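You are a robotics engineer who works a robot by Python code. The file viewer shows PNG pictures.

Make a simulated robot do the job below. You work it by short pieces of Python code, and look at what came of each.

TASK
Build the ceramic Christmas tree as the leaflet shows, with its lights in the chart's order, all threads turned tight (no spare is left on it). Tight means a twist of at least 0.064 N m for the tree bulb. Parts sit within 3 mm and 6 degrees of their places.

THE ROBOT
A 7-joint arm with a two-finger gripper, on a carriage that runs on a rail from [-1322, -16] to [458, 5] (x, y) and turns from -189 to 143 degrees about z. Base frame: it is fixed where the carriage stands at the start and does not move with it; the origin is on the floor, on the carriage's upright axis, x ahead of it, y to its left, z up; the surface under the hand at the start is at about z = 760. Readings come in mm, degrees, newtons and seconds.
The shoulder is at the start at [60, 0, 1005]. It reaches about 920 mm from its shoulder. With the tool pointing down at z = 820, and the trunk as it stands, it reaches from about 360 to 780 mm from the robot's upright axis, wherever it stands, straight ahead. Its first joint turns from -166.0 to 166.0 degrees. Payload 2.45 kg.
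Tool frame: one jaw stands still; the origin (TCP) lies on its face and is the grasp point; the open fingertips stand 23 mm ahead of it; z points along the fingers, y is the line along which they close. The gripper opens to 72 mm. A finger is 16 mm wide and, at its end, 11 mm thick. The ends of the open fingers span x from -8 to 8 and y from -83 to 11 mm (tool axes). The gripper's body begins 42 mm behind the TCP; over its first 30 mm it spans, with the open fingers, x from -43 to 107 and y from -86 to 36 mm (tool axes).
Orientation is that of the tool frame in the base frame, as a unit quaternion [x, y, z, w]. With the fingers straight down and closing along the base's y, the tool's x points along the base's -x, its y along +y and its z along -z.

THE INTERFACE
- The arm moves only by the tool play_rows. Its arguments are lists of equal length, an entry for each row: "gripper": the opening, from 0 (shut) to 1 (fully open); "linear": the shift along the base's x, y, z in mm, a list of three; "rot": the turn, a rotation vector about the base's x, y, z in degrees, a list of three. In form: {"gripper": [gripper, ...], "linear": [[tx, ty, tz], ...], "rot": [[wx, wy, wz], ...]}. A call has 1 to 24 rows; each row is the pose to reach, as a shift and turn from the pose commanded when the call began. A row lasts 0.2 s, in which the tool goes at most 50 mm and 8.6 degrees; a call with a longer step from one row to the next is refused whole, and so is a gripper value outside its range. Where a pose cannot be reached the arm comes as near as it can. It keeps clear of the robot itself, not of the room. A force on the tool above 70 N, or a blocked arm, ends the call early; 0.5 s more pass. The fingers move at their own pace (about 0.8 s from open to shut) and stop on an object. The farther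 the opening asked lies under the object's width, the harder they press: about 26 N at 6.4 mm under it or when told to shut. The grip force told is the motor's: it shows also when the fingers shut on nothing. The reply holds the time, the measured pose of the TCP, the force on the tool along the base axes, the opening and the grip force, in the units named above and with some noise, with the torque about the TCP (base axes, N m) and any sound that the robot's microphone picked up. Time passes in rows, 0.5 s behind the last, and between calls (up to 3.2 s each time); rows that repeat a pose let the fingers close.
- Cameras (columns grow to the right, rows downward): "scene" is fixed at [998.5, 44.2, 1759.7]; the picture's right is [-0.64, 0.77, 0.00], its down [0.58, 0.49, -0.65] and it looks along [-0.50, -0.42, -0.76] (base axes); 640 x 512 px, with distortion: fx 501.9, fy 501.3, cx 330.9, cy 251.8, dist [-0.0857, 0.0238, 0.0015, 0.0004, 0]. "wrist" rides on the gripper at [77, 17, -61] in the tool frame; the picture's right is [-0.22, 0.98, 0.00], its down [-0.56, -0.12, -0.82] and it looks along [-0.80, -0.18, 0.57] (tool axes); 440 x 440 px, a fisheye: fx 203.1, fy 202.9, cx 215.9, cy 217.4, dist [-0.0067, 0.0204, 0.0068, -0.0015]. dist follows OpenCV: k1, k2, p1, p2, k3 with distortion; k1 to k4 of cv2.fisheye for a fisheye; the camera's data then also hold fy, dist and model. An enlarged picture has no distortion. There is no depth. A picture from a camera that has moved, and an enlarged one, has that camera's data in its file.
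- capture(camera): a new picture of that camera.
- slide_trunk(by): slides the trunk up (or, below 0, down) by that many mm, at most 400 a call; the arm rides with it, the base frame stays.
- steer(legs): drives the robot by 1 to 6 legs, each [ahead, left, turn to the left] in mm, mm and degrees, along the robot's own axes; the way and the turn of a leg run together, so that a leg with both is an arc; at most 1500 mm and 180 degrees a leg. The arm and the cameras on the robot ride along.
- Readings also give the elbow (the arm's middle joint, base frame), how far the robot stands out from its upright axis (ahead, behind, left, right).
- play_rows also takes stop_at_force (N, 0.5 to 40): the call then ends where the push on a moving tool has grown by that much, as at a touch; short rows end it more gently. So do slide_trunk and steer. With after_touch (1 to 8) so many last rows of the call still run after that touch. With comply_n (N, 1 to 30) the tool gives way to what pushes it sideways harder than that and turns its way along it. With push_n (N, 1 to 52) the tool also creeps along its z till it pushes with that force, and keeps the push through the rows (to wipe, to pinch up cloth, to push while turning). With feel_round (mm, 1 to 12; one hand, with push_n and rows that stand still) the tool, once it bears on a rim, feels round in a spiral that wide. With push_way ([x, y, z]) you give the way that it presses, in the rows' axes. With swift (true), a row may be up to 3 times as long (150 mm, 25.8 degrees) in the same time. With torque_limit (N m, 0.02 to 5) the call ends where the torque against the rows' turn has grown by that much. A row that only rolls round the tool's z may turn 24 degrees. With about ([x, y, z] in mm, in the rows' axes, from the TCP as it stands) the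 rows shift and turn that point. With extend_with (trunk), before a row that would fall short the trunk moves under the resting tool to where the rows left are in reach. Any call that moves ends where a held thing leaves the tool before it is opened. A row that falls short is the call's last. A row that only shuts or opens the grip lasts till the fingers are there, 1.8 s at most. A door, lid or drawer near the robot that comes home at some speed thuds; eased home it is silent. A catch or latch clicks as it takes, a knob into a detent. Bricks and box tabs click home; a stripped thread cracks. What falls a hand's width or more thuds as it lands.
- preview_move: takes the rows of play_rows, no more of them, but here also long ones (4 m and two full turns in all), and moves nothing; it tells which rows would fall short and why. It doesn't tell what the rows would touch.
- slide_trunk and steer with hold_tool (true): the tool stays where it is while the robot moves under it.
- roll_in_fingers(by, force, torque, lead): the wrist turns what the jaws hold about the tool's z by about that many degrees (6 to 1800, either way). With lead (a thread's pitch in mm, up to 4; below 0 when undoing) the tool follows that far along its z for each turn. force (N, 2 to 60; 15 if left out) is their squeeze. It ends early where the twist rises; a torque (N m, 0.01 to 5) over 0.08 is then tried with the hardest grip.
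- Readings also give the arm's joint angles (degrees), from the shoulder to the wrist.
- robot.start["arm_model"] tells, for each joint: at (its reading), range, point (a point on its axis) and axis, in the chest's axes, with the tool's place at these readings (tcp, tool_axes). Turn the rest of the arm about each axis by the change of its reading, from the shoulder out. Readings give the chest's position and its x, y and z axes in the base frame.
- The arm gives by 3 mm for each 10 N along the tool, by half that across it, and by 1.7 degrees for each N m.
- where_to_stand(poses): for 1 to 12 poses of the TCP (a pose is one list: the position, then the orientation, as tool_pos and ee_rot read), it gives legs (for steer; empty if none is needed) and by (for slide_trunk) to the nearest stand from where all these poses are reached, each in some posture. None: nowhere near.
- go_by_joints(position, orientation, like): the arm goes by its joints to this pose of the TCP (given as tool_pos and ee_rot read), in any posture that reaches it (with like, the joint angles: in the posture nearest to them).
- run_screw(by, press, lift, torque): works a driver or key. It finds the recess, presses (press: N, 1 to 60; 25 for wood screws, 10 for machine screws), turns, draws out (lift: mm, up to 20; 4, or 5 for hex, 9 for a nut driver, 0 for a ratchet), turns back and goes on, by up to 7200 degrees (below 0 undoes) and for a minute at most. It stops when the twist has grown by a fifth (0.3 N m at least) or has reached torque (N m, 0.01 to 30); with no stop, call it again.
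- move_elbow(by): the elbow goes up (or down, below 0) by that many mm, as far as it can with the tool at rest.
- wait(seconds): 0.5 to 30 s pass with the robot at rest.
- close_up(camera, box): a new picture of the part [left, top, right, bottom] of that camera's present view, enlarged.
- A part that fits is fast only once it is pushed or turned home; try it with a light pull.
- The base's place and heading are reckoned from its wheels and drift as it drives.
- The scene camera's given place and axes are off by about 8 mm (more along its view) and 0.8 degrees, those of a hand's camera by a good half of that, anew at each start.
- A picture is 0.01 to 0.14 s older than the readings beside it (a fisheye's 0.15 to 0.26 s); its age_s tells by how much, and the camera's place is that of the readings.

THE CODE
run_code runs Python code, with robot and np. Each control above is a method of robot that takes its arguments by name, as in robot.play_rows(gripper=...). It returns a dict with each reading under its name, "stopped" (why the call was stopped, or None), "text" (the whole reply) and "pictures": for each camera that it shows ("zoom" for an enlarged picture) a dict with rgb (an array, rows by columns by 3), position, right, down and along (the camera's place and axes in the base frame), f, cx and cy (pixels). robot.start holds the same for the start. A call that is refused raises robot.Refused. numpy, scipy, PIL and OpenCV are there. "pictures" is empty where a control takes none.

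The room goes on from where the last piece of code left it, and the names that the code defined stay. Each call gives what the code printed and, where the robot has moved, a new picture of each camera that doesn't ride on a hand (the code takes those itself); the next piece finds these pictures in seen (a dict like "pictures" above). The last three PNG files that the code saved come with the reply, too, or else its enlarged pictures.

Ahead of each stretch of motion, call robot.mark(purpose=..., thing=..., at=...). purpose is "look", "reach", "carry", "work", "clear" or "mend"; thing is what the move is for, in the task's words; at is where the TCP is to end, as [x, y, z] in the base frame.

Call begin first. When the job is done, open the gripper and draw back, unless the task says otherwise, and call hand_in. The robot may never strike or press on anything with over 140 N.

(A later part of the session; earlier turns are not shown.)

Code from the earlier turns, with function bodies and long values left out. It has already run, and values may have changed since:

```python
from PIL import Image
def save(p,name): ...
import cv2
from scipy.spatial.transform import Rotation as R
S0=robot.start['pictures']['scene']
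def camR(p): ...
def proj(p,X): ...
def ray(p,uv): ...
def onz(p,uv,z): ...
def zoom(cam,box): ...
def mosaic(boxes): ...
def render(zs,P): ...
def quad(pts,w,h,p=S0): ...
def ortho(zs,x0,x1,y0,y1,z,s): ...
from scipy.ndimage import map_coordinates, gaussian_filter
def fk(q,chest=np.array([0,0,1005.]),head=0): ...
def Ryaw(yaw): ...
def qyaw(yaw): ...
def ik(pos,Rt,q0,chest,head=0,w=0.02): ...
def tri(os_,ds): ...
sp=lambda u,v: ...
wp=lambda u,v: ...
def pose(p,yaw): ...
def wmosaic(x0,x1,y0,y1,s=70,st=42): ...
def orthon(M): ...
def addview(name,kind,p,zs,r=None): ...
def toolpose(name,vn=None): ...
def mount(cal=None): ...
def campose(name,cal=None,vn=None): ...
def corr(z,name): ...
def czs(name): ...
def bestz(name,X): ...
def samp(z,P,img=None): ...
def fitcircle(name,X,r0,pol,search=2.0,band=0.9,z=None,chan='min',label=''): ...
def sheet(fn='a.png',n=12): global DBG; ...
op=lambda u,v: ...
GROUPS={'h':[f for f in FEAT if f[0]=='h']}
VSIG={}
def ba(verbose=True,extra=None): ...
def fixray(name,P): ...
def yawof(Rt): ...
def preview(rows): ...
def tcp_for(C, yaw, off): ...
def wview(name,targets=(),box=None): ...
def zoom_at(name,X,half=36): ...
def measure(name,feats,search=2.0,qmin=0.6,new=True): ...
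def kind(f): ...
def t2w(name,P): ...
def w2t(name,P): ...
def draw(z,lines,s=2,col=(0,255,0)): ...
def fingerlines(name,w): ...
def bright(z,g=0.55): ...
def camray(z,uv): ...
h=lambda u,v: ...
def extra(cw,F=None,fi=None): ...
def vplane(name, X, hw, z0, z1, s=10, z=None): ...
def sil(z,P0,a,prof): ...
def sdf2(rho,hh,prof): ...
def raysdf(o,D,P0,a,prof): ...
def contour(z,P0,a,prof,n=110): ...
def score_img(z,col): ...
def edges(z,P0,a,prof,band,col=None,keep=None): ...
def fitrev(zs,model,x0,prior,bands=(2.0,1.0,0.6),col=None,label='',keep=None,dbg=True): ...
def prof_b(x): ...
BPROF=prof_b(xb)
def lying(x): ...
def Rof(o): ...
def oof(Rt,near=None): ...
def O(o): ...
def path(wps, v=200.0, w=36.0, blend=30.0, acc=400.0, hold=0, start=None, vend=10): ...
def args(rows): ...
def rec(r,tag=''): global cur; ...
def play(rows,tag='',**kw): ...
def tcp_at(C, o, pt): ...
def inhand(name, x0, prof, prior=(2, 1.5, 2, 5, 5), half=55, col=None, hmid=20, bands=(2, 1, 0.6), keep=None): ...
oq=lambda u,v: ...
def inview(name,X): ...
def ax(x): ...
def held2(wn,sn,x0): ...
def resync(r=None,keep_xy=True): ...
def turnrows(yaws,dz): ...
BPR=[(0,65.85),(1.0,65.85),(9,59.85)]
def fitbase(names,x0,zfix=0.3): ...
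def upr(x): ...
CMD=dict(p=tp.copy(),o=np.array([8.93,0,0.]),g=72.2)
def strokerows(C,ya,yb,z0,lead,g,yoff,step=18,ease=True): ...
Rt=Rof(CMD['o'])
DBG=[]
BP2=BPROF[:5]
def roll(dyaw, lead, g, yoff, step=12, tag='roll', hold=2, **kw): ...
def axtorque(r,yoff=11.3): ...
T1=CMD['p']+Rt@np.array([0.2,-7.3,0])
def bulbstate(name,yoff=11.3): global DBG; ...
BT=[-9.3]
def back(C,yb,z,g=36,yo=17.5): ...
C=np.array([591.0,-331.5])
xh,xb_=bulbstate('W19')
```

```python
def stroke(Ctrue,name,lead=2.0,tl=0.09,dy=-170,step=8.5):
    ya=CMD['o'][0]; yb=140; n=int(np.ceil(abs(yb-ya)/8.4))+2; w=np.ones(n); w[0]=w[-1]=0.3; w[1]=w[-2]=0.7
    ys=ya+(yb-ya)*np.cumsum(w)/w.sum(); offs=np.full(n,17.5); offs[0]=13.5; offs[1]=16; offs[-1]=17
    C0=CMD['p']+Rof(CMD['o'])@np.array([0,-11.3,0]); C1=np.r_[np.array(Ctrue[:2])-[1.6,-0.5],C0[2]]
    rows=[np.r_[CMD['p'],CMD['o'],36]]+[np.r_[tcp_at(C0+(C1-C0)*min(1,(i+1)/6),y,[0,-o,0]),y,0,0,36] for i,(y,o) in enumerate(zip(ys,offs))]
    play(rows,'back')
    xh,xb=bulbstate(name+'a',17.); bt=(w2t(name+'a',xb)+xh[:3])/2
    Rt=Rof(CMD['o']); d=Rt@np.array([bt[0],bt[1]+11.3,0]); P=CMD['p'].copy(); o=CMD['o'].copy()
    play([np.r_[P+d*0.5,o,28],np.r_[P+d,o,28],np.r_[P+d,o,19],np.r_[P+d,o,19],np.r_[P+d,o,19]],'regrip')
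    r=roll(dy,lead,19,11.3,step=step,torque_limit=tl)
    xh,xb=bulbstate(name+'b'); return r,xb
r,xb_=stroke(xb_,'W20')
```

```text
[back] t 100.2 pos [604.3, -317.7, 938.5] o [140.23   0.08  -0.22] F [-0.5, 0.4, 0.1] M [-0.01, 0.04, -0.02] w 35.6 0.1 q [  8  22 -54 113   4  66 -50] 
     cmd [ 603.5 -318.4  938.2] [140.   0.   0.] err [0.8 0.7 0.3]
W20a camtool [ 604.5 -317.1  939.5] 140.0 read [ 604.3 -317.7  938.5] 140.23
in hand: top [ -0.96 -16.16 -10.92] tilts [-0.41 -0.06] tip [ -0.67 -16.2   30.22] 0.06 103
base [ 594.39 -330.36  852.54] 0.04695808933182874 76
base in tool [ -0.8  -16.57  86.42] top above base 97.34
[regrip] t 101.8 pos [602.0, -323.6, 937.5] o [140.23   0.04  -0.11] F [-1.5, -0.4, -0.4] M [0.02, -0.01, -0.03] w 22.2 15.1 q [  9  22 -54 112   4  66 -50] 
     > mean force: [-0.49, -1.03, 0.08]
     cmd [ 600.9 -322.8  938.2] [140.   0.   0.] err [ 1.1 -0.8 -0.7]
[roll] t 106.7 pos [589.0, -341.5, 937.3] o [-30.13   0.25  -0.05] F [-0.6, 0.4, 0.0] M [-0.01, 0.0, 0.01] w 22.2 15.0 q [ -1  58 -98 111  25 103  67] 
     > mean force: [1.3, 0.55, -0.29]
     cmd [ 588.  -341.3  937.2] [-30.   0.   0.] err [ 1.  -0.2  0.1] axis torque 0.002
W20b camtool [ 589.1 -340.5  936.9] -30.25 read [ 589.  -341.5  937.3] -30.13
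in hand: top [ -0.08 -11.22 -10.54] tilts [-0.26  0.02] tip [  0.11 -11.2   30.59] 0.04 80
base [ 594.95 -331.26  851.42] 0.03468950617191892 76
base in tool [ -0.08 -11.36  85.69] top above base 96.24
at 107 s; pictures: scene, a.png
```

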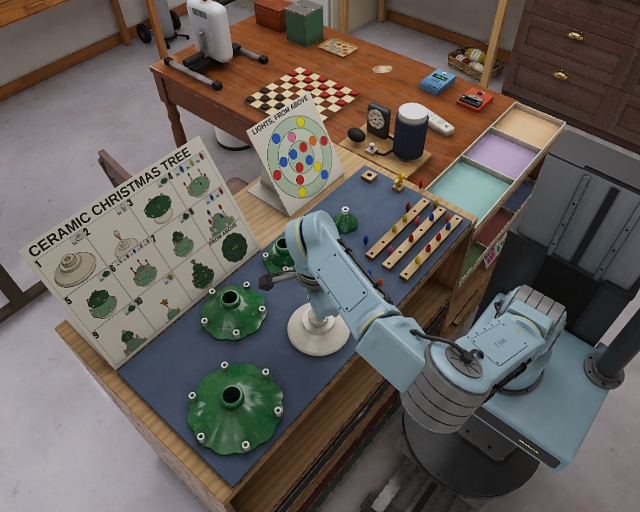

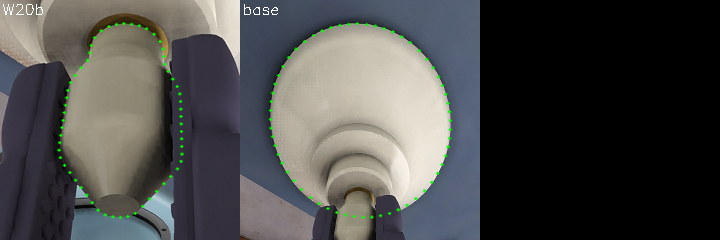

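```python
for k in (21,22):
    r,xb_=stroke(xb_,f'W{k}',tl=0.08)
    if r['stopped']: break
```

```text
[back] t 112.4 pos [603.9, -317.9, 936.3] o [139.87  -0.03  -0.25] F [0.6, 0.5, 1.1] M [0.02, -0.01, -0.03] w 36.1 0.0 q [  7  22 -54 113   4  65 -50] 
     cmd [ 604.3 -317.7  937.2] [140.   0.   0.] err [-0.4 -0.2 -0.9]
W21a camtool [ 603.5 -316.4  936.9] 139.68 read [ 603.9 -317.9  936.3] 139.87
in hand: top [ -1.36 -16.97 -10.99] tilts [-0.38 -0.02] tip [ -1.09 -16.99  30.15] 0.06 109
base [ 593.68 -330.99  851.47] 0.029446664088467855 75
base in tool [ -1.09 -17.27  85.11] top above base 96.1
[regrip] t 114.0 pos [603.3, -323.0, 936.3] o [139.87  -0.11  -0.04] F [0.1, 0.5, -0.2] M [0.04, 0.01, 0.02] w 22.4 15.4 q [  8  22 -54 113   4  65 -50] 
     > mean force: [0.71, 0.17, 0.15]
     cmd [ 601.5 -323.   937.2] [140.   0.   0.] err [ 1.8 -0.  -0.9]
[roll] t 118.9 pos [589.5, -341.6, 935.9] o [-29.8    0.28  -0.16] F [2.2, 0.9, -0.6] M [0.03, -0.01, -0.03] w 22.4 16.1 q [ -1  59 -98 112  26 103  66] 
     > mean force: [1.87, 0.74, 0.2]
     cmd [ 588.6 -341.4  936.3] [-30.   0.   0.] err [ 0.9 -0.2 -0.4] axis torque -0.013
W21b camtool [ 589.8 -340.2  934.7] -29.96 read [ 589.5 -341.6  935.9] -29.8
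in hand: top [  0.21 -11.27 -10.87] tilts [-0.47 -0.04] tip [  0.54 -11.29  30.27] 0.04 77
base [ 595.92 -331.4   851.32] 0.036354677738316354 76
base in tool [  0.47 -11.58  83.97] top above base 94.84
[back] t 124.3 pos [607.0, -317.4, 936.6] o [140.12   0.08  -0.22] F [0.2, 0.4, 0.3] M [-0.01, 0.01, 0.0] w 35.5 0.1 q [  7  22 -54 113   4  66 -50] 
     cmd [ 605.2 -317.9  936.3] [140.   0.   0.] err [1.8 0.5 0.3]
W22a camtool [ 606.7 -316.6  937.3] 140.12 read [ 607.  -317.4  936.6] 140.12
in hand: top [ -1.5  -18.28  -9.34] tilts [-0.44 -0.03] tip [ -1.19 -18.3   31.79] 0.05 106
base [ 595.89 -331.66  851.71] 0.05105728616617711 75
base in tool [ -1.13 -18.55  85.19] top above base 94.53
[regrip] t 125.8 pos [602.8, -322.8, 935.9] o [139.87   0.19  -0.18] F [2.5, 1.5, -0.4] M [0.08, -0.12, 0.0] w 22.5 14.9 q [  8  23 -54 112   4  66 -51] 
     > mean force: [2.08, 1.61, 0.16]
     cmd [ 601.7 -324.2  936.3] [140.   0.   0.] err [ 1.1  1.4 -0.4]
[roll] t 130.2 pos [593.7, -344.5, 935.6] o [-8.26  0.23  0.02] F [1.6, 0.3, 0.0] M [-0.03, -0.03, -0.13] w 22.5 15.2 q [ -1  53 -93 111  25  96  52] STOP: stopped in row 20: the torque grew by the amount asked; the commanded pose is now the measured one
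     > stopped in row 20: the torque grew by the amount asked; the commanded pose is now the measured one
     cmd [ 592.8 -344.   935.5] [-8.3  0.   0. ] err [ 0.9 -0.5  0.1] axis torque -0.113
W22b camtool [ 592.7 -343.5  935.6] -8.41 read [ 593.7 -344.5  935.6] -8.26
in hand: top [ -1.58 -12.04  -9.16] tilts [-3.85  1.36] tip [  1.18 -11.07  31.87] 0.07 79
base [ 595.44 -332.81  851.76] 0.04207909222485284 75
base in tool [  0.32 -11.37  83.84] top above base 93.0
at 130 s; pictures: scene, a.png
```

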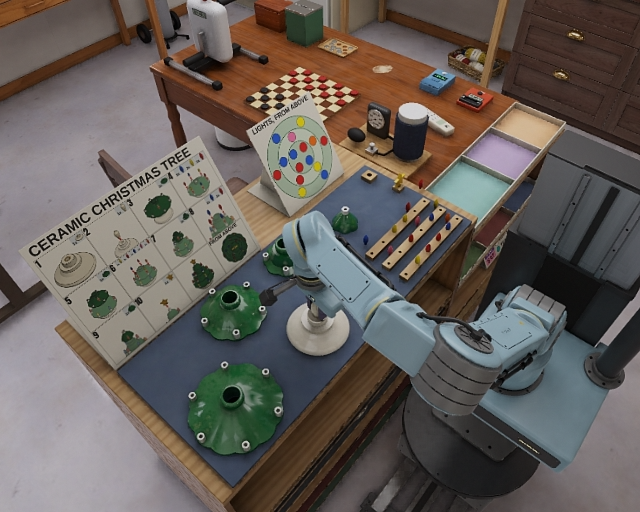

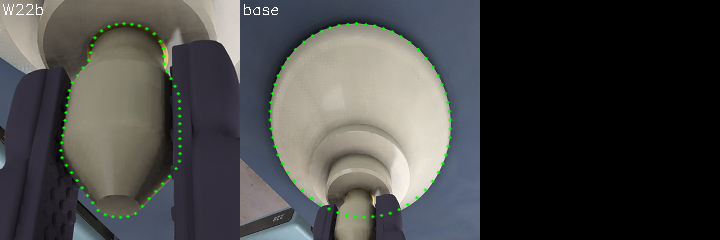

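```python
def tq(n=2):
    ms=[]
    for i in range(n):
        r=robot.wait(seconds=0.5); ms.append(axtorque(r))
    return np.mean(ms),r
for k in range(5):
    r=roll(-1.5,2.0,19,11.3,step=1.5,hold=0,tag='snug')
    t=axtorque(r)
    if t>0.07: break
print(tq(3)[0])
```

```text
[snug] t 131.2 pos [593.5, -344.5, 935.5] o [-8.95  0.22  0.13] F [-0.4, 0.4, 0.0] M [-0.04, 0.01, 0.12] w 22.5 15.5 q [ -1  53 -93 111  25  97  52] 
     cmd [ 592.5 -344.   935.5] [-9.8  0.   0. ] err [ 1.  -0.5  0. ] axis torque 0.115
0.06418023427324515
at 133 s; pictures: scene
```

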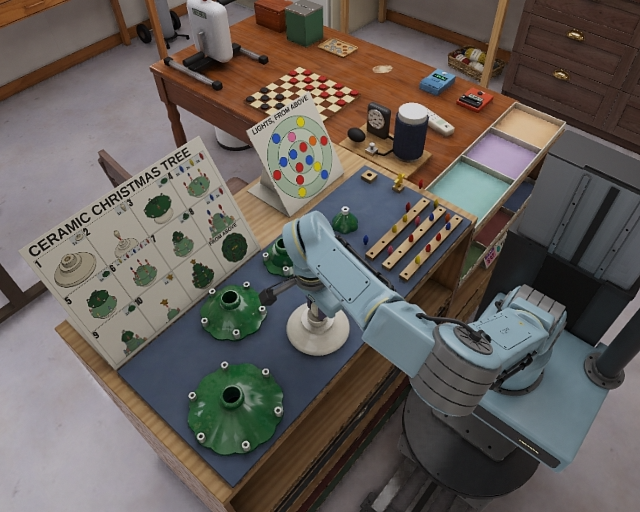

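```python
zb0=zoom_at('S7',np.array([595.5,-332.5,865]),42)
r=roll(-3.0,2.0,19,11.3,step=1.5,hold=0,tag='snug')
for i in range(3):
    r=robot.wait(seconds=0.5); print(r['moment'],r['wrist_force'],round(axtorque(r),3))
rec(r)
zb1=zoom_at('S7',np.array([595.5,-332.5,865]),42)
Image.fromarray(np.hstack([zb0['rgb'],zb1['rgb']])).save('a.png')
```

```text
[snug] t 134.3 pos [592.8, -343.8, 935.3] o [-12.17   0.34   0.04] F [0.2, 1.3, -0.5] M [-0.03, 0.0, 0.07] w 22.5 14.7 q [ -1  54 -94 111  25  98  54] 
     cmd [ 591.9 -343.9  935.4] [-12.8   0.    0. ] err [ 0.9  0.1 -0.1] axis torque 0.069
[-0.03, -0.03, 0.03] [0.1, 0.3, 0.3] 0.03
[-0.02, 0.01, 0.05] [-1.1, 1.1, -0.1] 0.035
[-0.03, 0.01, 0.07] [-1.2, 0.1, 0.1] 0.057
[] t 135.8 pos [592.8, -343.8, 935.3] o [-12.29   0.22   0.14] F [-1.2, 0.1, 0.1] M [-0.03, 0.01, 0.07] w 22.5 15.1 q [ -1  54 -94 111  25  98  55] 
     > mean force: [-0.41, 0.52, -0.2]
at 136 s; pictures: scene, a.png
```

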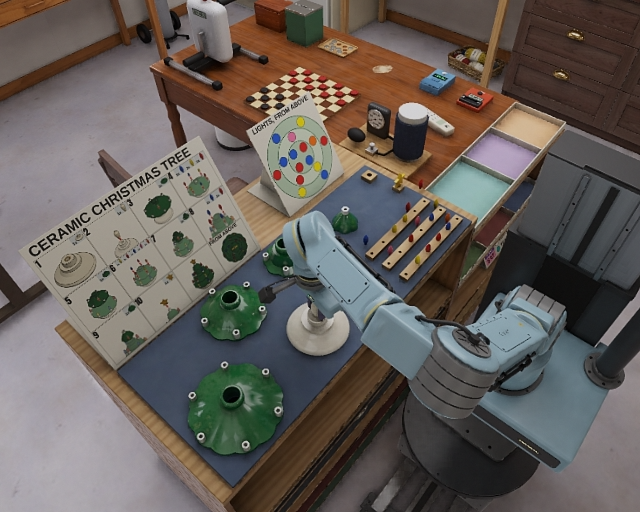

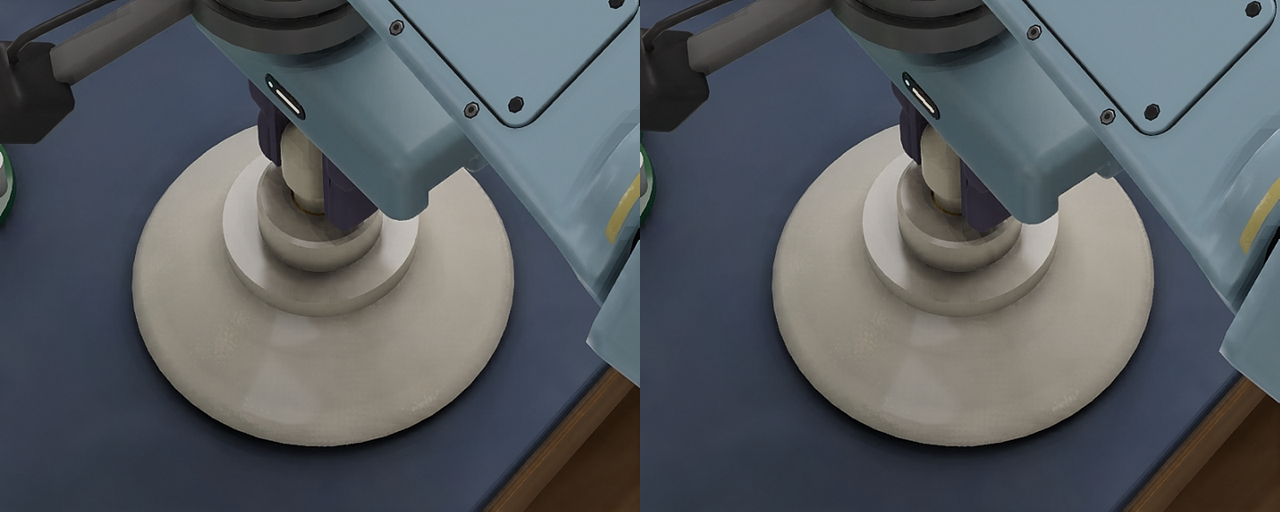

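```python
def polar(z,C,r0=38,r1=62):
    rs=np.arange(r0,r1,0.3); an=np.radians(np.arange(-60,140,0.25))
    Rr,A=np.meshgrid(rs,an,indexing='ij'); Z=np.interp(Rr,[33,60,65.8],[877,860.5,852.5])
    I=samp(z,np.stack([C[0]+Rr*np.cos(A),C[1]+Rr*np.sin(A),Z],-1)); g=I.mean(-1)
    return (gaussian_filter(g,(2,3))-gaussian_filter(g,(8,24)))/gaussian_filter(g,(8,24)),I
def fitb(z,x0): return fitrev([z],lambda x:(x[:3],np.array([0,0,1.]),BPR),x0,[4,4,.05],bands=(3,1.5,.7),dbg=False)[0]
c0=fitb(zb0,[595.5,-332.5,851.5]); c1=fitb(zb1,[595.5,-332.5,851.5]); print(c0,c1)
zS0=bestz('S',np.array([571,-315,860]))[0]; cS=fitb(zS0,[571,-315,851.5]); print(cS)
zM=corr(VIEWS['S7']['zs'][0],'S7'); cM=fitb(zM,[591,-331,851.5])
Ps=[polar(z,c)[0] for z,c in ((zS0,cS),(zM,cM),(zb0,c0),(zb1,c1))]
Image.fromarray(np.clip(128+np.vstack(Ps)*4000,0,255).astype(np.uint8)).resize((1600,800)).save('a.png')
def xc(a,b,m=120):
    sc=[(a[:,m:-m]*b[:,m+k:b.shape[1]-m+k]).mean()/a.std()/b.std() for k in range(-m,m)]; return np.array(sc)
for i,j in ((2,3),(1,2),(0,1)):
    sc=xc(Ps[i],Ps[j]); pk=[k for k in range(1,len(sc)-1) if sc[k]>sc[k-1] and sc[k]>sc[k+1]]; pk.sort(key=lambda k:-sc[k]); print(i,j,[((k-120)*0.25,round(sc[k],2)) for k in pk[:4]])
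```

```text
[ 595.48272391 -332.75874861  851.49289444] [ 595.50417532 -332.76585373  851.49110443]
[ 570.86889233 -314.63855061  851.49714377]
2 3 [(0.0, np.float32(1.12)), (-28.75, np.float32(0.16)), (20.25, np.float32(0.14)), (-20.5, np.float32(0.14))]
1 2 [(0.0, np.float32(1.03)), (19.5, np.float32(0.15)), (-19.25, np.float32(0.15)), (-29.0, np.float32(0.14))]
0 1 [(1.25, np.float32(0.97)), (-20.5, np.float32(0.22)), (20.5, np.float32(0.19))]
at 136 s; pictures: a.png
```

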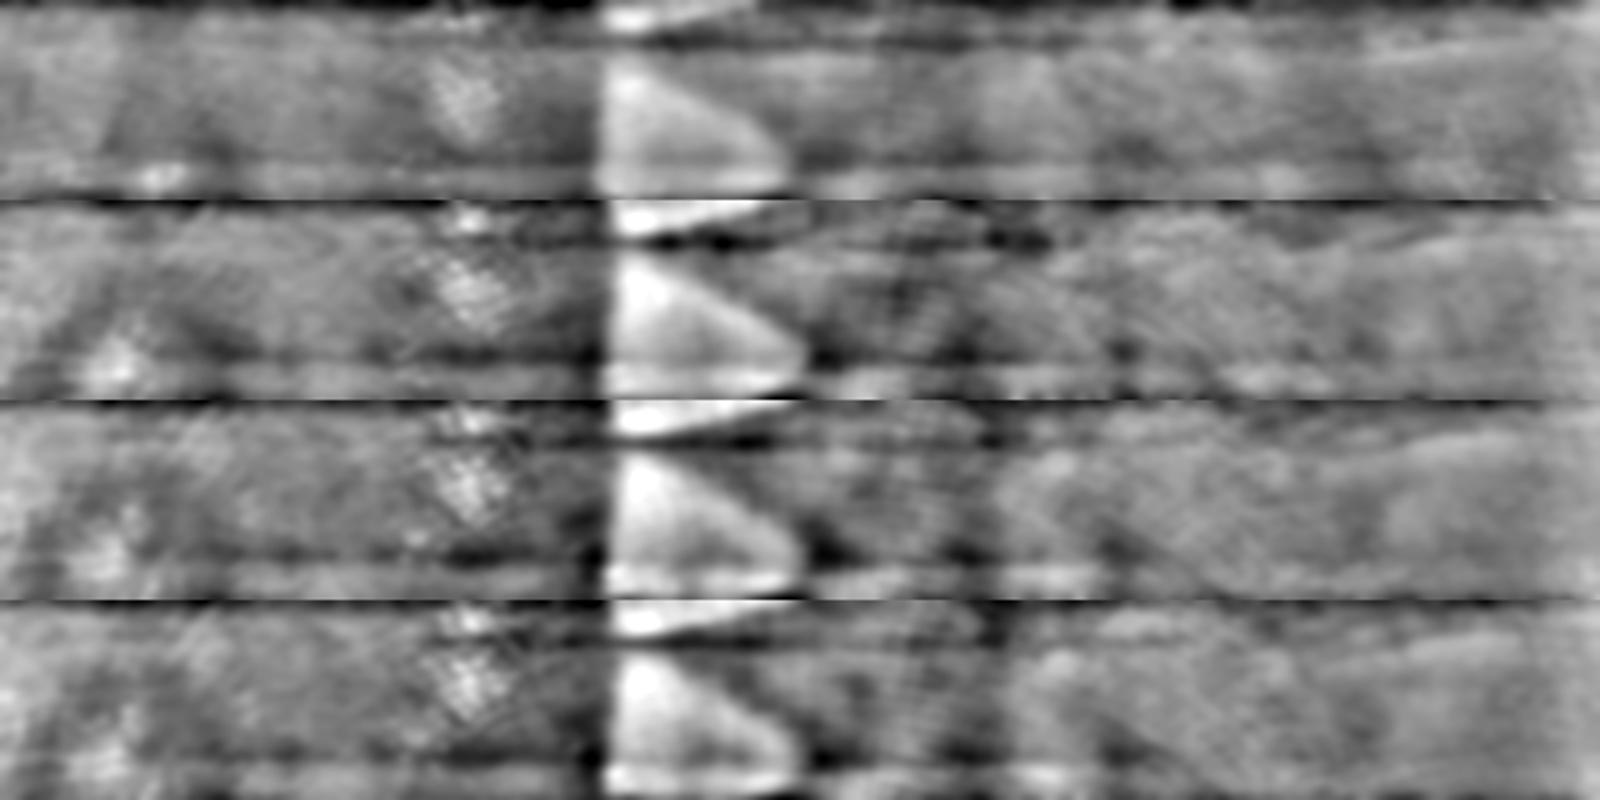

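```python
r=roll(-7.0,1.0,19,11.3,step=2.0,hold=0,tag='snug',torque_limit=0.12)
for i in range(3):
    r=robot.wait(seconds=0.5); print(r['moment'],r['wrist_force'],round(axtorque(r),3))
zb2=zoom_at('S7',np.array([595.5,-332.5,865]),42); c2=fitb(zb2,c1); print(c2)
Ps=[polar(z,c)[0] for z,c in ((zb0,c0),(zb1,c1),(zb2,c2))]
Image.fromarray(np.clip(128+np.vstack(Ps)*4000,0,255).astype(np.uint8)).resize((1600,600)).save('a.png')
```

```text
[snug] t 138.1 pos [592.4, -343.8, 936.3] o [-19.11   0.32   0.17] F [1.0, 1.8, -0.4] M [0.01, -0.01, 0.1] w 22.5 14.7 q [ -1  56 -96 111  26 100  59] 
     cmd [ 590.6 -343.5  935.4] [-19.8   0.    0. ] err [ 1.8 -0.3  0.9] axis torque 0.104
[0.06, 0.0, 0.04] [1.0, 2.4, -0.3] 0.042
[0.01, -0.08, 0.04] [2.3, 2.2, 0.1] 0.056
[-0.01, 0.01, 0.05] [1.7, 1.7, -0.4] 0.062
[ 595.99811209 -333.10732466  851.48559362]
at 140 s; pictures: scene, a.png
```

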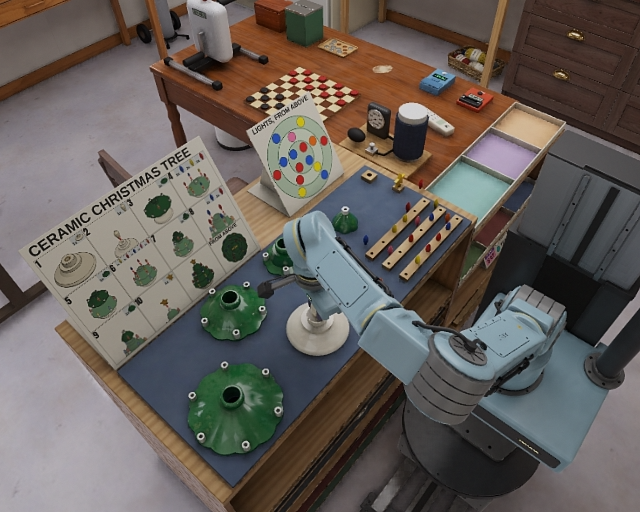

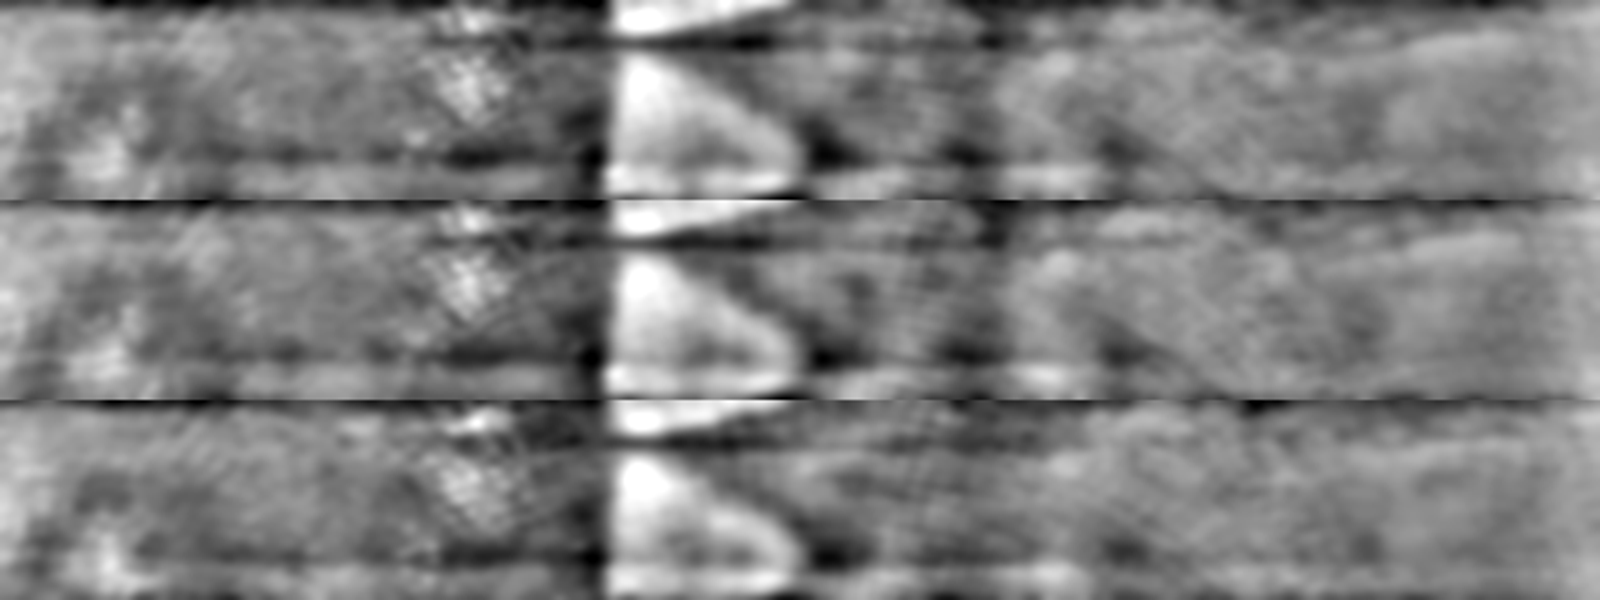

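```python
def polar2(z,C,r0=40,r1=60):
    I=polar(z,C,r0,r1)[1]; g=(I[...,0]-I[...,2])/I.mean(-1)
    return gaussian_filter(g,(3,5))-gaussian_filter(g,(12,30))
def multi(C,n=6):
    zs=[zoom_at('S7',np.array([595.5,-332.5,865]),42) for i in range(n)]; return zs
Q=[polar2(z,c) for z,c in ((zS0,cS),(zM,cM),(zb0,c0),(zb1,c1),(zb2,c2))]
L=[polar(z,c,40,60)[0] for z,c in ((zS0,cS),(zM,cM),(zb0,c0),(zb1,c1),(zb2,c2))]
for nm,A in (('chroma',Q),('lum',L)):
    m=np.mean(A,0); A2=[a-m for a in A]
    if nm=='lum':
        for a in A2: a[:,200:420]=0
    for i,j in ((2,3),(3,4),(1,2),(0,1)):
        sc=xc(A2[i],A2[j]); pk=[k for k in range(1,len(sc)-1) if sc[k]>sc[k-1] and sc[k]>sc[k+1]]; pk.sort(key=lambda k:-sc[k]); print(nm,i,j,[((k-120)*0.25,round(float(sc[k]),2)) for k in pk[:4]])
Image.fromarray(np.clip(128+np.vstack(Q)*9000,0,255).astype(np.uint8)).resize((1600,670)).save('a.png')
```

```text
chroma 2 3 [(-2.5, 0.19), (2.75, 0.17), (18.25, 0.09), (-21.25, 0.01)]
chroma 3 4 [(-4.25, 0.2), (-10.5, 0.14), (3.5, 0.06), (10.0, 0.06)]
chroma 1 2 [(-7.75, 0.13), (5.5, 0.11), (29.5, 0.09), (-25.25, 0.01)]
chroma 0 1 [(-10.75, 0.14), (-21.0, 0.11), (22.0, 0.08), (6.5, -0.16)]
lum 2 3 [(0.0, 0.48), (-14.75, 0.12), (14.75, 0.1), (25.5, 0.05)]
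lum 3 4 [(5.0, 0.26), (-3.25, 0.14), (20.0, 0.07), (25.5, 0.07)]
lum 1 2 [(8.5, 0.13), (-9.75, 0.1), (27.0, 0.09), (-27.75, 0.09)]
lum 0 1 [(22.5, 0.06), (-3.25, 0.04), (-21.25, 0.0), (14.25, -0.02)]
at 140 s; pictures: a.png
```

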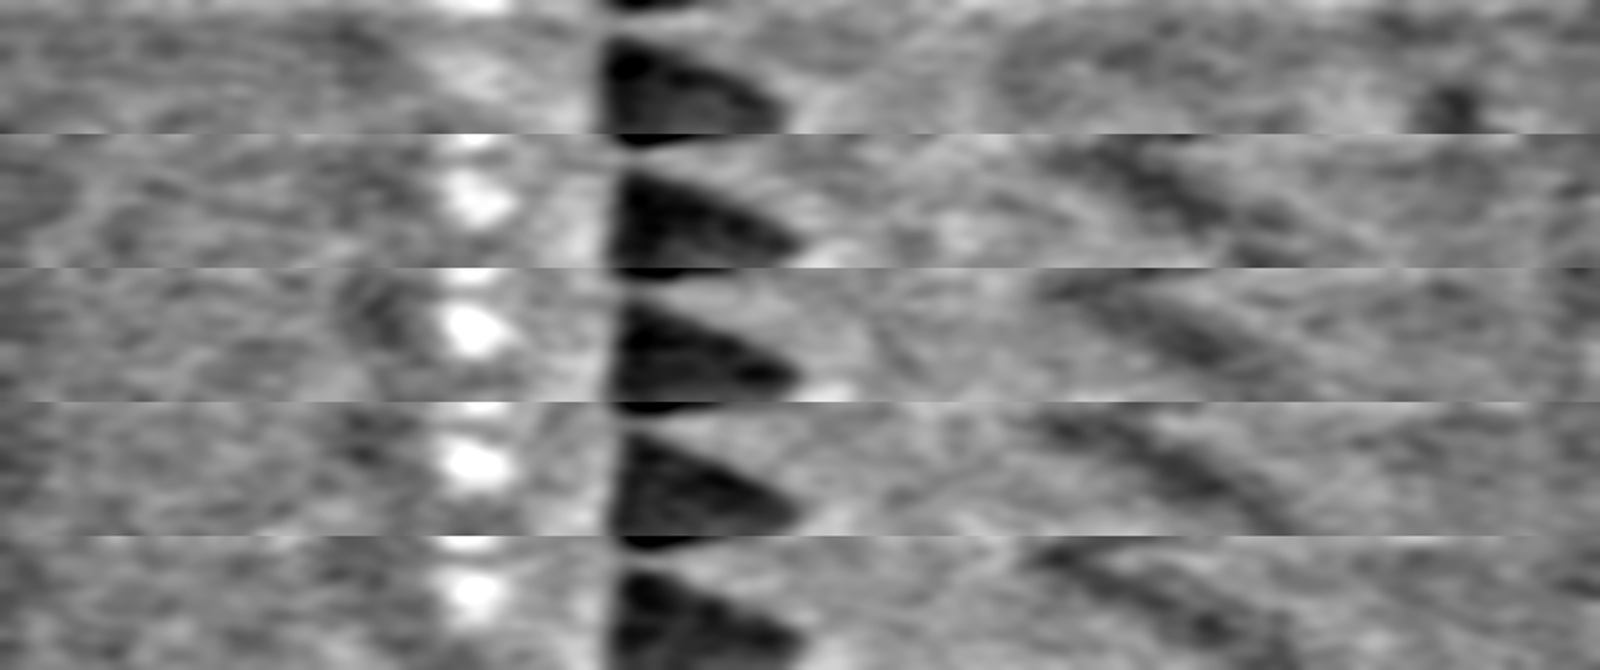

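```python
P=CMD['p']+[0.4,0.5,-2.4]
r=play([np.r_[CMD['p']+[0.2,0.25,-1.2],CMD['o'],19],np.r_[P,CMD['o'],19],np.r_[P,CMD['o'],19],np.r_[P,CMD['o'],19]],'press'); print(axtorque(r))
r=roll(-5.0,0,19,11.3,step=0.35,hold=0,tag='snug',torque_limit=0.08)
for i in range(2):
    r=robot.wait(seconds=0.5); print(r['moment'],r['wrist_force'],round(axtorque(r),3))
```

```text
[press] t 140.5 pos [592.2, -344.0, 936.3] o [-19.34   0.32   0.17] F [1.6, 0.1, 2.5] M [0.02, -0.03, 0.0] w 22.5 15.5 q [ -1  56 -96 111  26 100  60] 
     > mean force: [0.59, 0.6, 2.8]
     cmd [ 591. -343.  933.] [-19.8   0.    0. ] err [ 1.2 -1.   3.3]
0.016685625880871226
[snug] t 141.7 pos [592.1, -344.0, 936.2] o [-19.58   0.34   0.06] F [0.6, 0.1, -0.4] M [-0.04, 0.05, -0.04] w 22.5 15.4 q [ -1  56 -96 111  26 100  60] STOP: stopped in row 4: the torque grew by the amount asked; the commanded pose is now the measured one
     > stopped in row 4: the torque grew by the amount asked; the commanded pose is now the measured one
     cmd [ 591. -343.  933.] [-19.6   0.    0. ] err [ 1.1 -1.   3.2] axis torque -0.034
[-0.01, 0.03, -0.04] [0.6, 0.2, -0.4] -0.034
[0.01, 0.0, -0.05] [-0.4, 0.2, 0.2] -0.055
at 143 s; pictures: scene
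```

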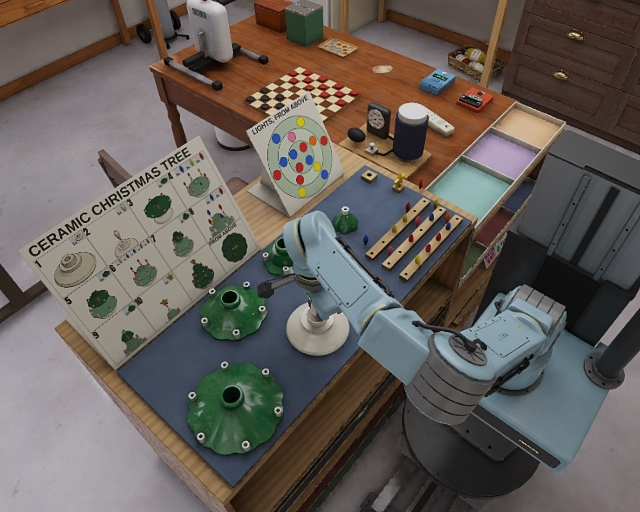

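```python
CMD=dict(p=np.array([591.9,-343.8,936.0]),o=np.array([-19.6,0,0.]),g=19)
for f in T1+['t1n','t2n','t3n','top'] if isinstance(T1,list) else GROUPS['t1']+['t1n','t2n','t3n','top']: print(f,FEAT[f].round(1),end='; ')
c1_=np.mean([FEAT[f] for f in GROUPS['t1']],0); print(c1_)
C=CMD['p']+Rof(CMD['o'])@np.array([0,-11.3,0])
robot.mark(purpose='clear',thing='tree bulb',at=[590,-349,985])
r1=np.r_[tcp_at(C,-20.3,[0,-11.3,0]),-20.3,0,0,19]; r2=r1.copy(); r2[6]=58
r3=np.r_[tcp_at(C+[0,0,1],-20.3,[0,-13,0]),-20.3,0,0,58]
Tp=tcp_at([c1_[0],c1_[1],952],90,[0,-29,0])
up=path([(tcp_at(C+[0,0,12],-20,[0,-18,0]),-20,None,70),(np.r_[tcp_at(C,-20,[0,-18,0])[:2],1000],-12,None,130),(Tp+[-15,0,45],82,None),(Tp,90,None,80)],start=dict(p=r3[:3],o=r3[3:6],g=58),blend=[5,25,25],w=41,hold=1)
rows=np.vstack([r1,r1,r2,r3,up]); k=4+int(np.argmax(up[:,2]>975))+1; print(len(rows),k); preview(rows)
play(rows[:4],'let go')
robot.mark(purpose='reach',thing='big tier',at=(Tp-[8,0,41]).round(1).tolist())
play(rows[4:],'to tier 1')
p=wview('W23'); addview('S8','scene',S0,[])
measure('W23',GROUPS['t1']+['t1n','t2b','t2a','t2e'],search=3); sheet()
Image.fromarray(cv2.resize(p['rgb'],(880,880))).save('b.png')
```

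```text
t1a [ 784.7 -263.2  871. ]; t1b [ 867.6 -262.1  871. ]; t1c [ 910.  -333.5  871. ]; t1d [ 869.5 -405.8  871. ]; t1e [ 786.5 -406.9  871. ]; t1f [ 744.1 -335.6  870.9]; t1n [ 827.1 -334.4  906.1]; t2n [ 684.7 -495.1  907.6]; t3n [ 504.5 -513.4  906. ]; top [ 328.2 -479.5  902.2]; [ 827.07029186 -334.49983055  870.95525966]
23 7
23 rows; every row is in reach
[let go] t 144.6 pos [591.3, -345.8, 934.4] o [-20.39   0.32   0.17] F [-0.3, 0.4, 0.6] M [-0.03, 0.02, -0.03] w 57.6 0.1 q [ -1  56 -96 111  26 100  60] 
     cmd [ 591.2 -345.3  937. ] [-20.3   0.    0. ] err [ 0.1 -0.5 -2.6]
[to tier 1] t 148.7 pos [855.8, -335.2, 949.6] o [90.    0.32  0.16] F [-1.1, 0.1, -0.4] M [0.0, 0.0, 0.01] w 57.6 0.1 q [ 10  51 -54  62   8 101   3] 
     cmd [ 856.1 -334.5  952. ] [90.  0.  0.] err [-0.3 -0.7 -2.4]
W23 camtool [ 855.7 -335.4  950.8] 89.91 read [ 855.8 -335.2  949.6] 90.0
t1a [-0.5   0.58] 6.64 0.97 | t1b [-0.22  0.44] 6.61 1.0 | t1c [-0.15  0.21] 6.63 0.97 | t1d X | t1e [-0.59  0.19] 6.61 1.0 | t1f [-0.61  0.42] 6.62 1.0 | t1n [-0.4   0.22] 15.91 1.0 | t2b [-0.82  0.14] 6.65 0.99 | t2a X | t2e [-0.79 -0.11] 6.63 1.0 |
at 149 s; pictures: scene, a.png, b.png
```

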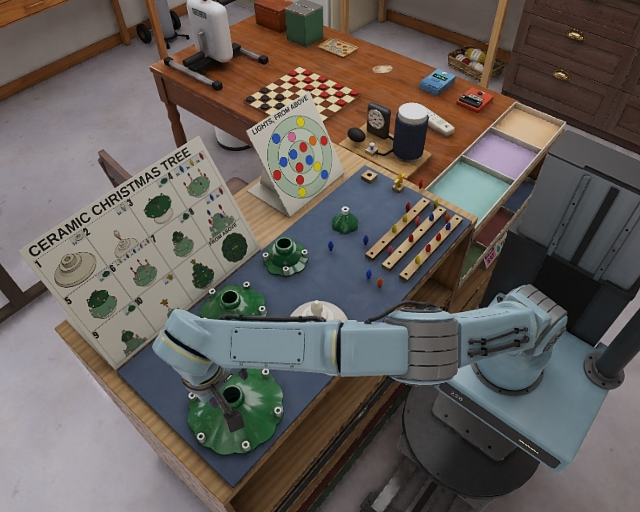

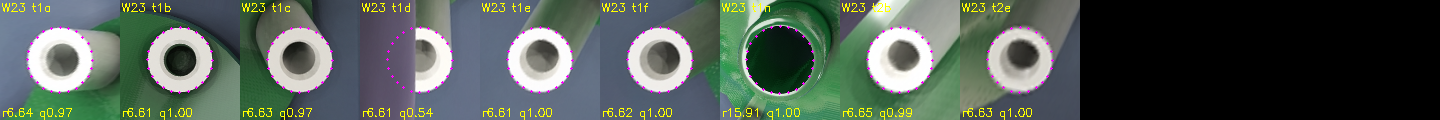

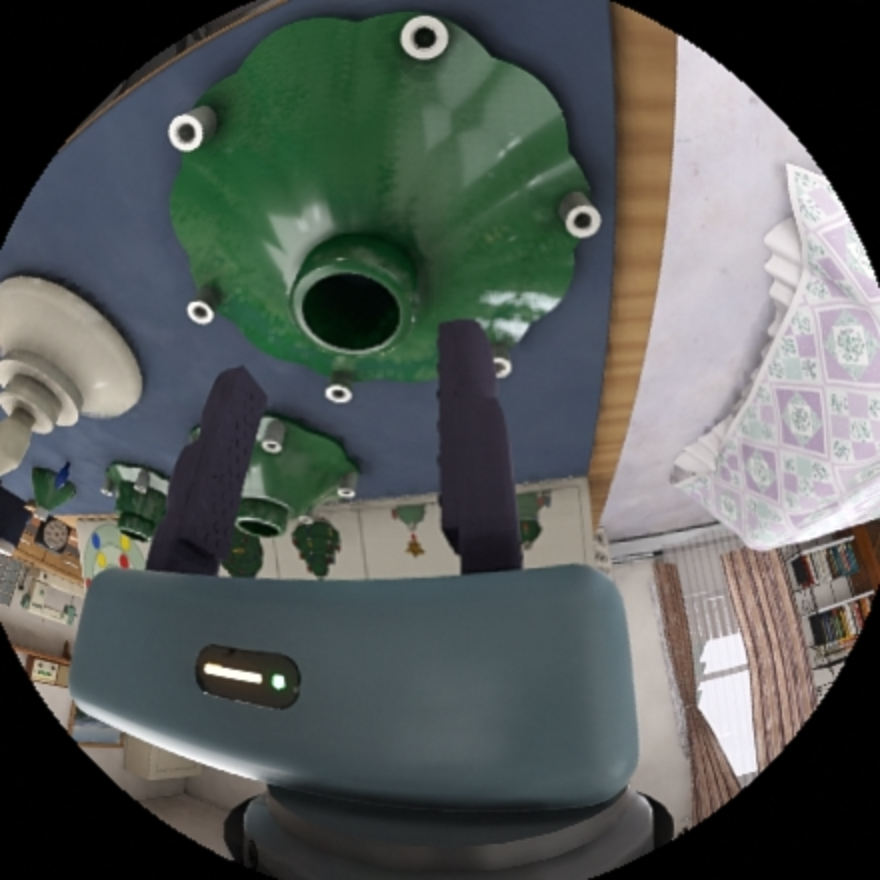

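```python
for v in VIEWS: VSIG[v]=np.array([.45,.45,.45,.07,.07,.07])
s=ba(extra=extra,verbose=False); print(CAL, VN['W23'].round(2))
CMD['p']=CMD['p']+[-0.2,-0.5,-1.8]; CMD['o']=CMD['o']+[0,0.3,0.15]
N1=FEAT['t1n'].copy(); print(N1, np.mean([FEAT[f] for f in GROUPS['t1']],0),w2t('W23',N1))
zn=zoom_at('W23',N1-[0,0,8],55)
NP=[(0,19.5),(1.5,21),(18,21)]
z11=bestz('W11',N1)[0]; zS=bestz('S',N1)[0]
ims=[]
for z in (zn,z11,zS):
    L=sil(z,N1,np.array([0,0,-1.]),NP); im=draw(bright(z,0.7),L,s=2); uv=proj(z,N1-[0,0,9])[0]*2; hw=int(z['f']*2*36/np.linalg.norm(N1-z['position']))
    M=np.array([[300/hw,0,300-uv[0]*300/hw],[0,300/hw,300-uv[1]*300/hw]]); ims.append(cv2.warpAffine(im,M,(600,600)))
Image.fromarray(np.hstack(ims)).save('a.png')
```

```text
{'scene': array([-1.22873945,  6.41349192, -6.09881262,  0.12162545, -0.50071504,  0.54686328]), 'wrist': array([-4.58119076, -3.01082153,  3.37548095,  0.09543033, -0.31166935,  0.39646525])} [-0.   -0.36 -0.15 -0.01  0.01  0.03]
[ 826.82556812 -334.48014998  906.14189626] [ 826.80056118 -334.53325637  871.03571715] [  0.85700758 -28.71964971  44.02249655]
at 149 s; pictures: a.png
```

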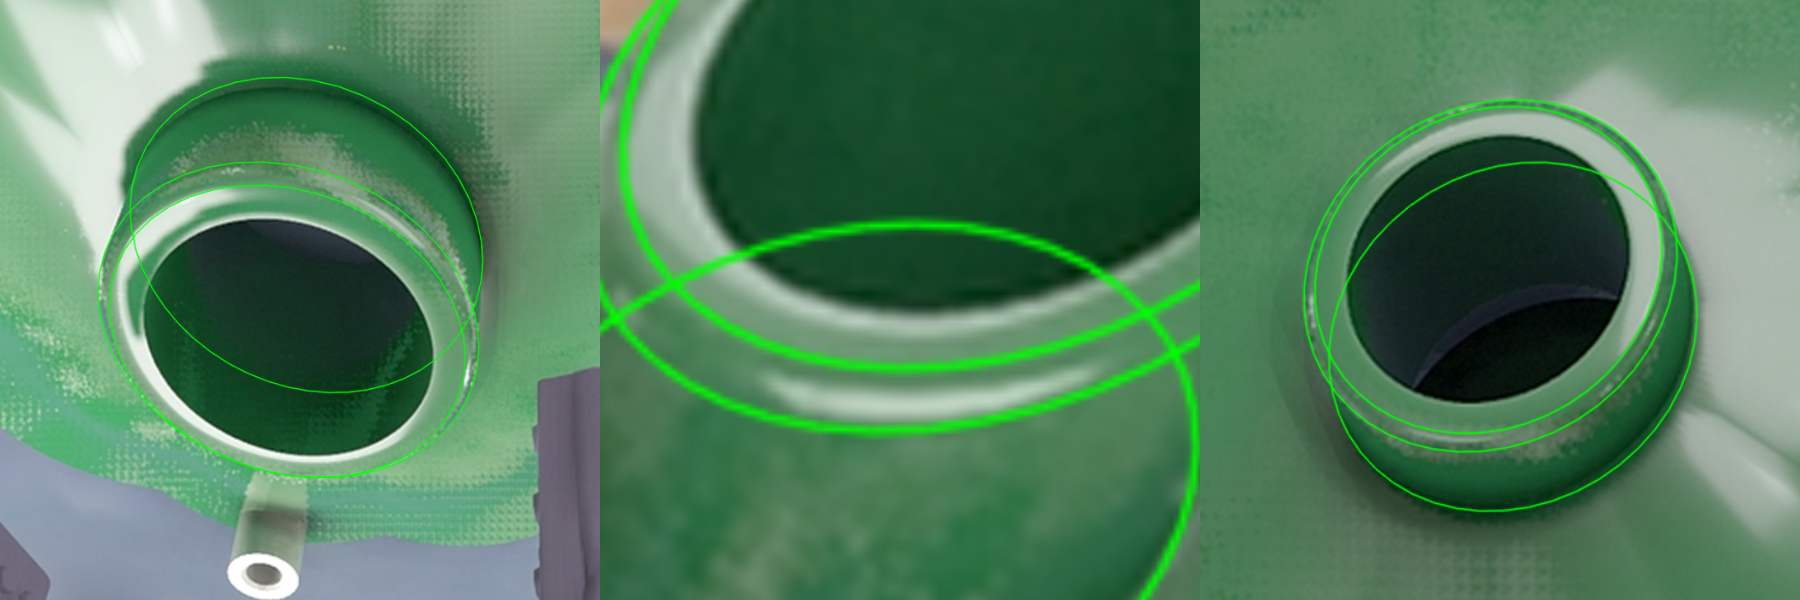

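```python
def recorr(z,name):
    return corr(z,name)
zw=zoom_at('W23',np.array([596,-333,875]),55)
DBG=[]
xb_,md,k=fitrev([corr(zb2,'S7'),zw],lambda x:(x[:3],np.array([0,0,1.]),BPR),[596,-333,851.5],[4,4,1],bands=(3,1.5,.7),label='base'); print(xb_,md,k)
xu,md,k=fitrev([zoom_at('S8',np.array([596,-333,925]),42),zw],lambda x:(x[:3],np.array([0,0,-1.]),BP2),[596,-333,944.5],[2,2,2],label='bulb'); print(xu,md,k)
sheet(n=4)
oT=[90,0,0]; T0=tcp_at([N1[0],N1[1],915.3],oT,[0,-28,0]); T1_=tcp_at([N1[0],N1[1],915.3],oT,[0,-20.8,0])
rows=np.vstack([path([(T0+[0,0,3],oT,None,55),(T0,oT,None,30),(T1_,oT,49,25)],blend=3),[np.r_[T1_,oT,34]]*4])
r=play(rows,'grip tier 1')
p=wview('W24')
def tierin(name,feats,X,pred=None):
    # pose of a tier (held or set) from its socket rims: returns centre of the socket plane and yaw change
    pass
old={f:FEAT[f].copy() for f in GROUPS['t1']+['t1n']}
DBG=[]; M={}
for f in ['t1a','t1b','t1c','t1f','t1n']:
    if not inview('W24',FEAT[f]): continue
    r0,pol,ch=kind(f); d=np.linalg.norm(FEAT[f]-campose('W24')[0]); z=zoom_at('W24',FEAT[f],max(30,203*(r0*1.4+3)/d))
    m=fitcircle('W24',FEAT[f],r0,pol,search=3,chan=ch,label=f,z=z)
    if m: print(f,(m['c']-FEAT[f]).round(2),round(m['r'],2),m['q'],w2t('W24',m['c']).round(2))
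sheet('b.png')
```

```text
[ 596.003214   -332.9843012   851.99186799] 0.049210773799919276 140
[ 596.04455091 -332.96253486  944.99624507] 0.09132706871803006 194
[grip tier 1] t 151.3 pos [848.3, -333.8, 915.6] o [89.84  0.16  0.  ] F [0.2, -0.1, 0.3] M [-0.03, -0.32, 0.0] w 41.6 21.3 q [  8  52 -54  69  13  93   4] 
     > mean force: [-0.48, 0.21, 0.22]
     cmd [ 847.6 -334.5  915.3] [90.  0.  0.] err [0.7 0.7 0.3]
W24 camtool [ 848.5 -334.5  916.3] 89.75 read [ 848.3 -333.8  915.6] 89.84
t1a [ 0.07 -0.14  0.  ] 6.67 1.0 [ 70.37 -64.12  45.08]
t1b [ 0.9  -0.39  0.  ] 6.63 1.0 [71.52 19.58 45.04]
t1c [ 0.95 -0.85  0.  ] 6.62 0.9722222222222222 [-0.06 62.27 44.89]
t1f [-0.55 -0.91  0.  ] 6.69 1.0 [  -2.86 -105.02   44.99]
t1n [ 0.36 -1.03  0.  ] 16.0 0.8472222222222222 [ -1.48 -21.21   9.83]
at 151 s; pictures: scene, a.png, b.png
```

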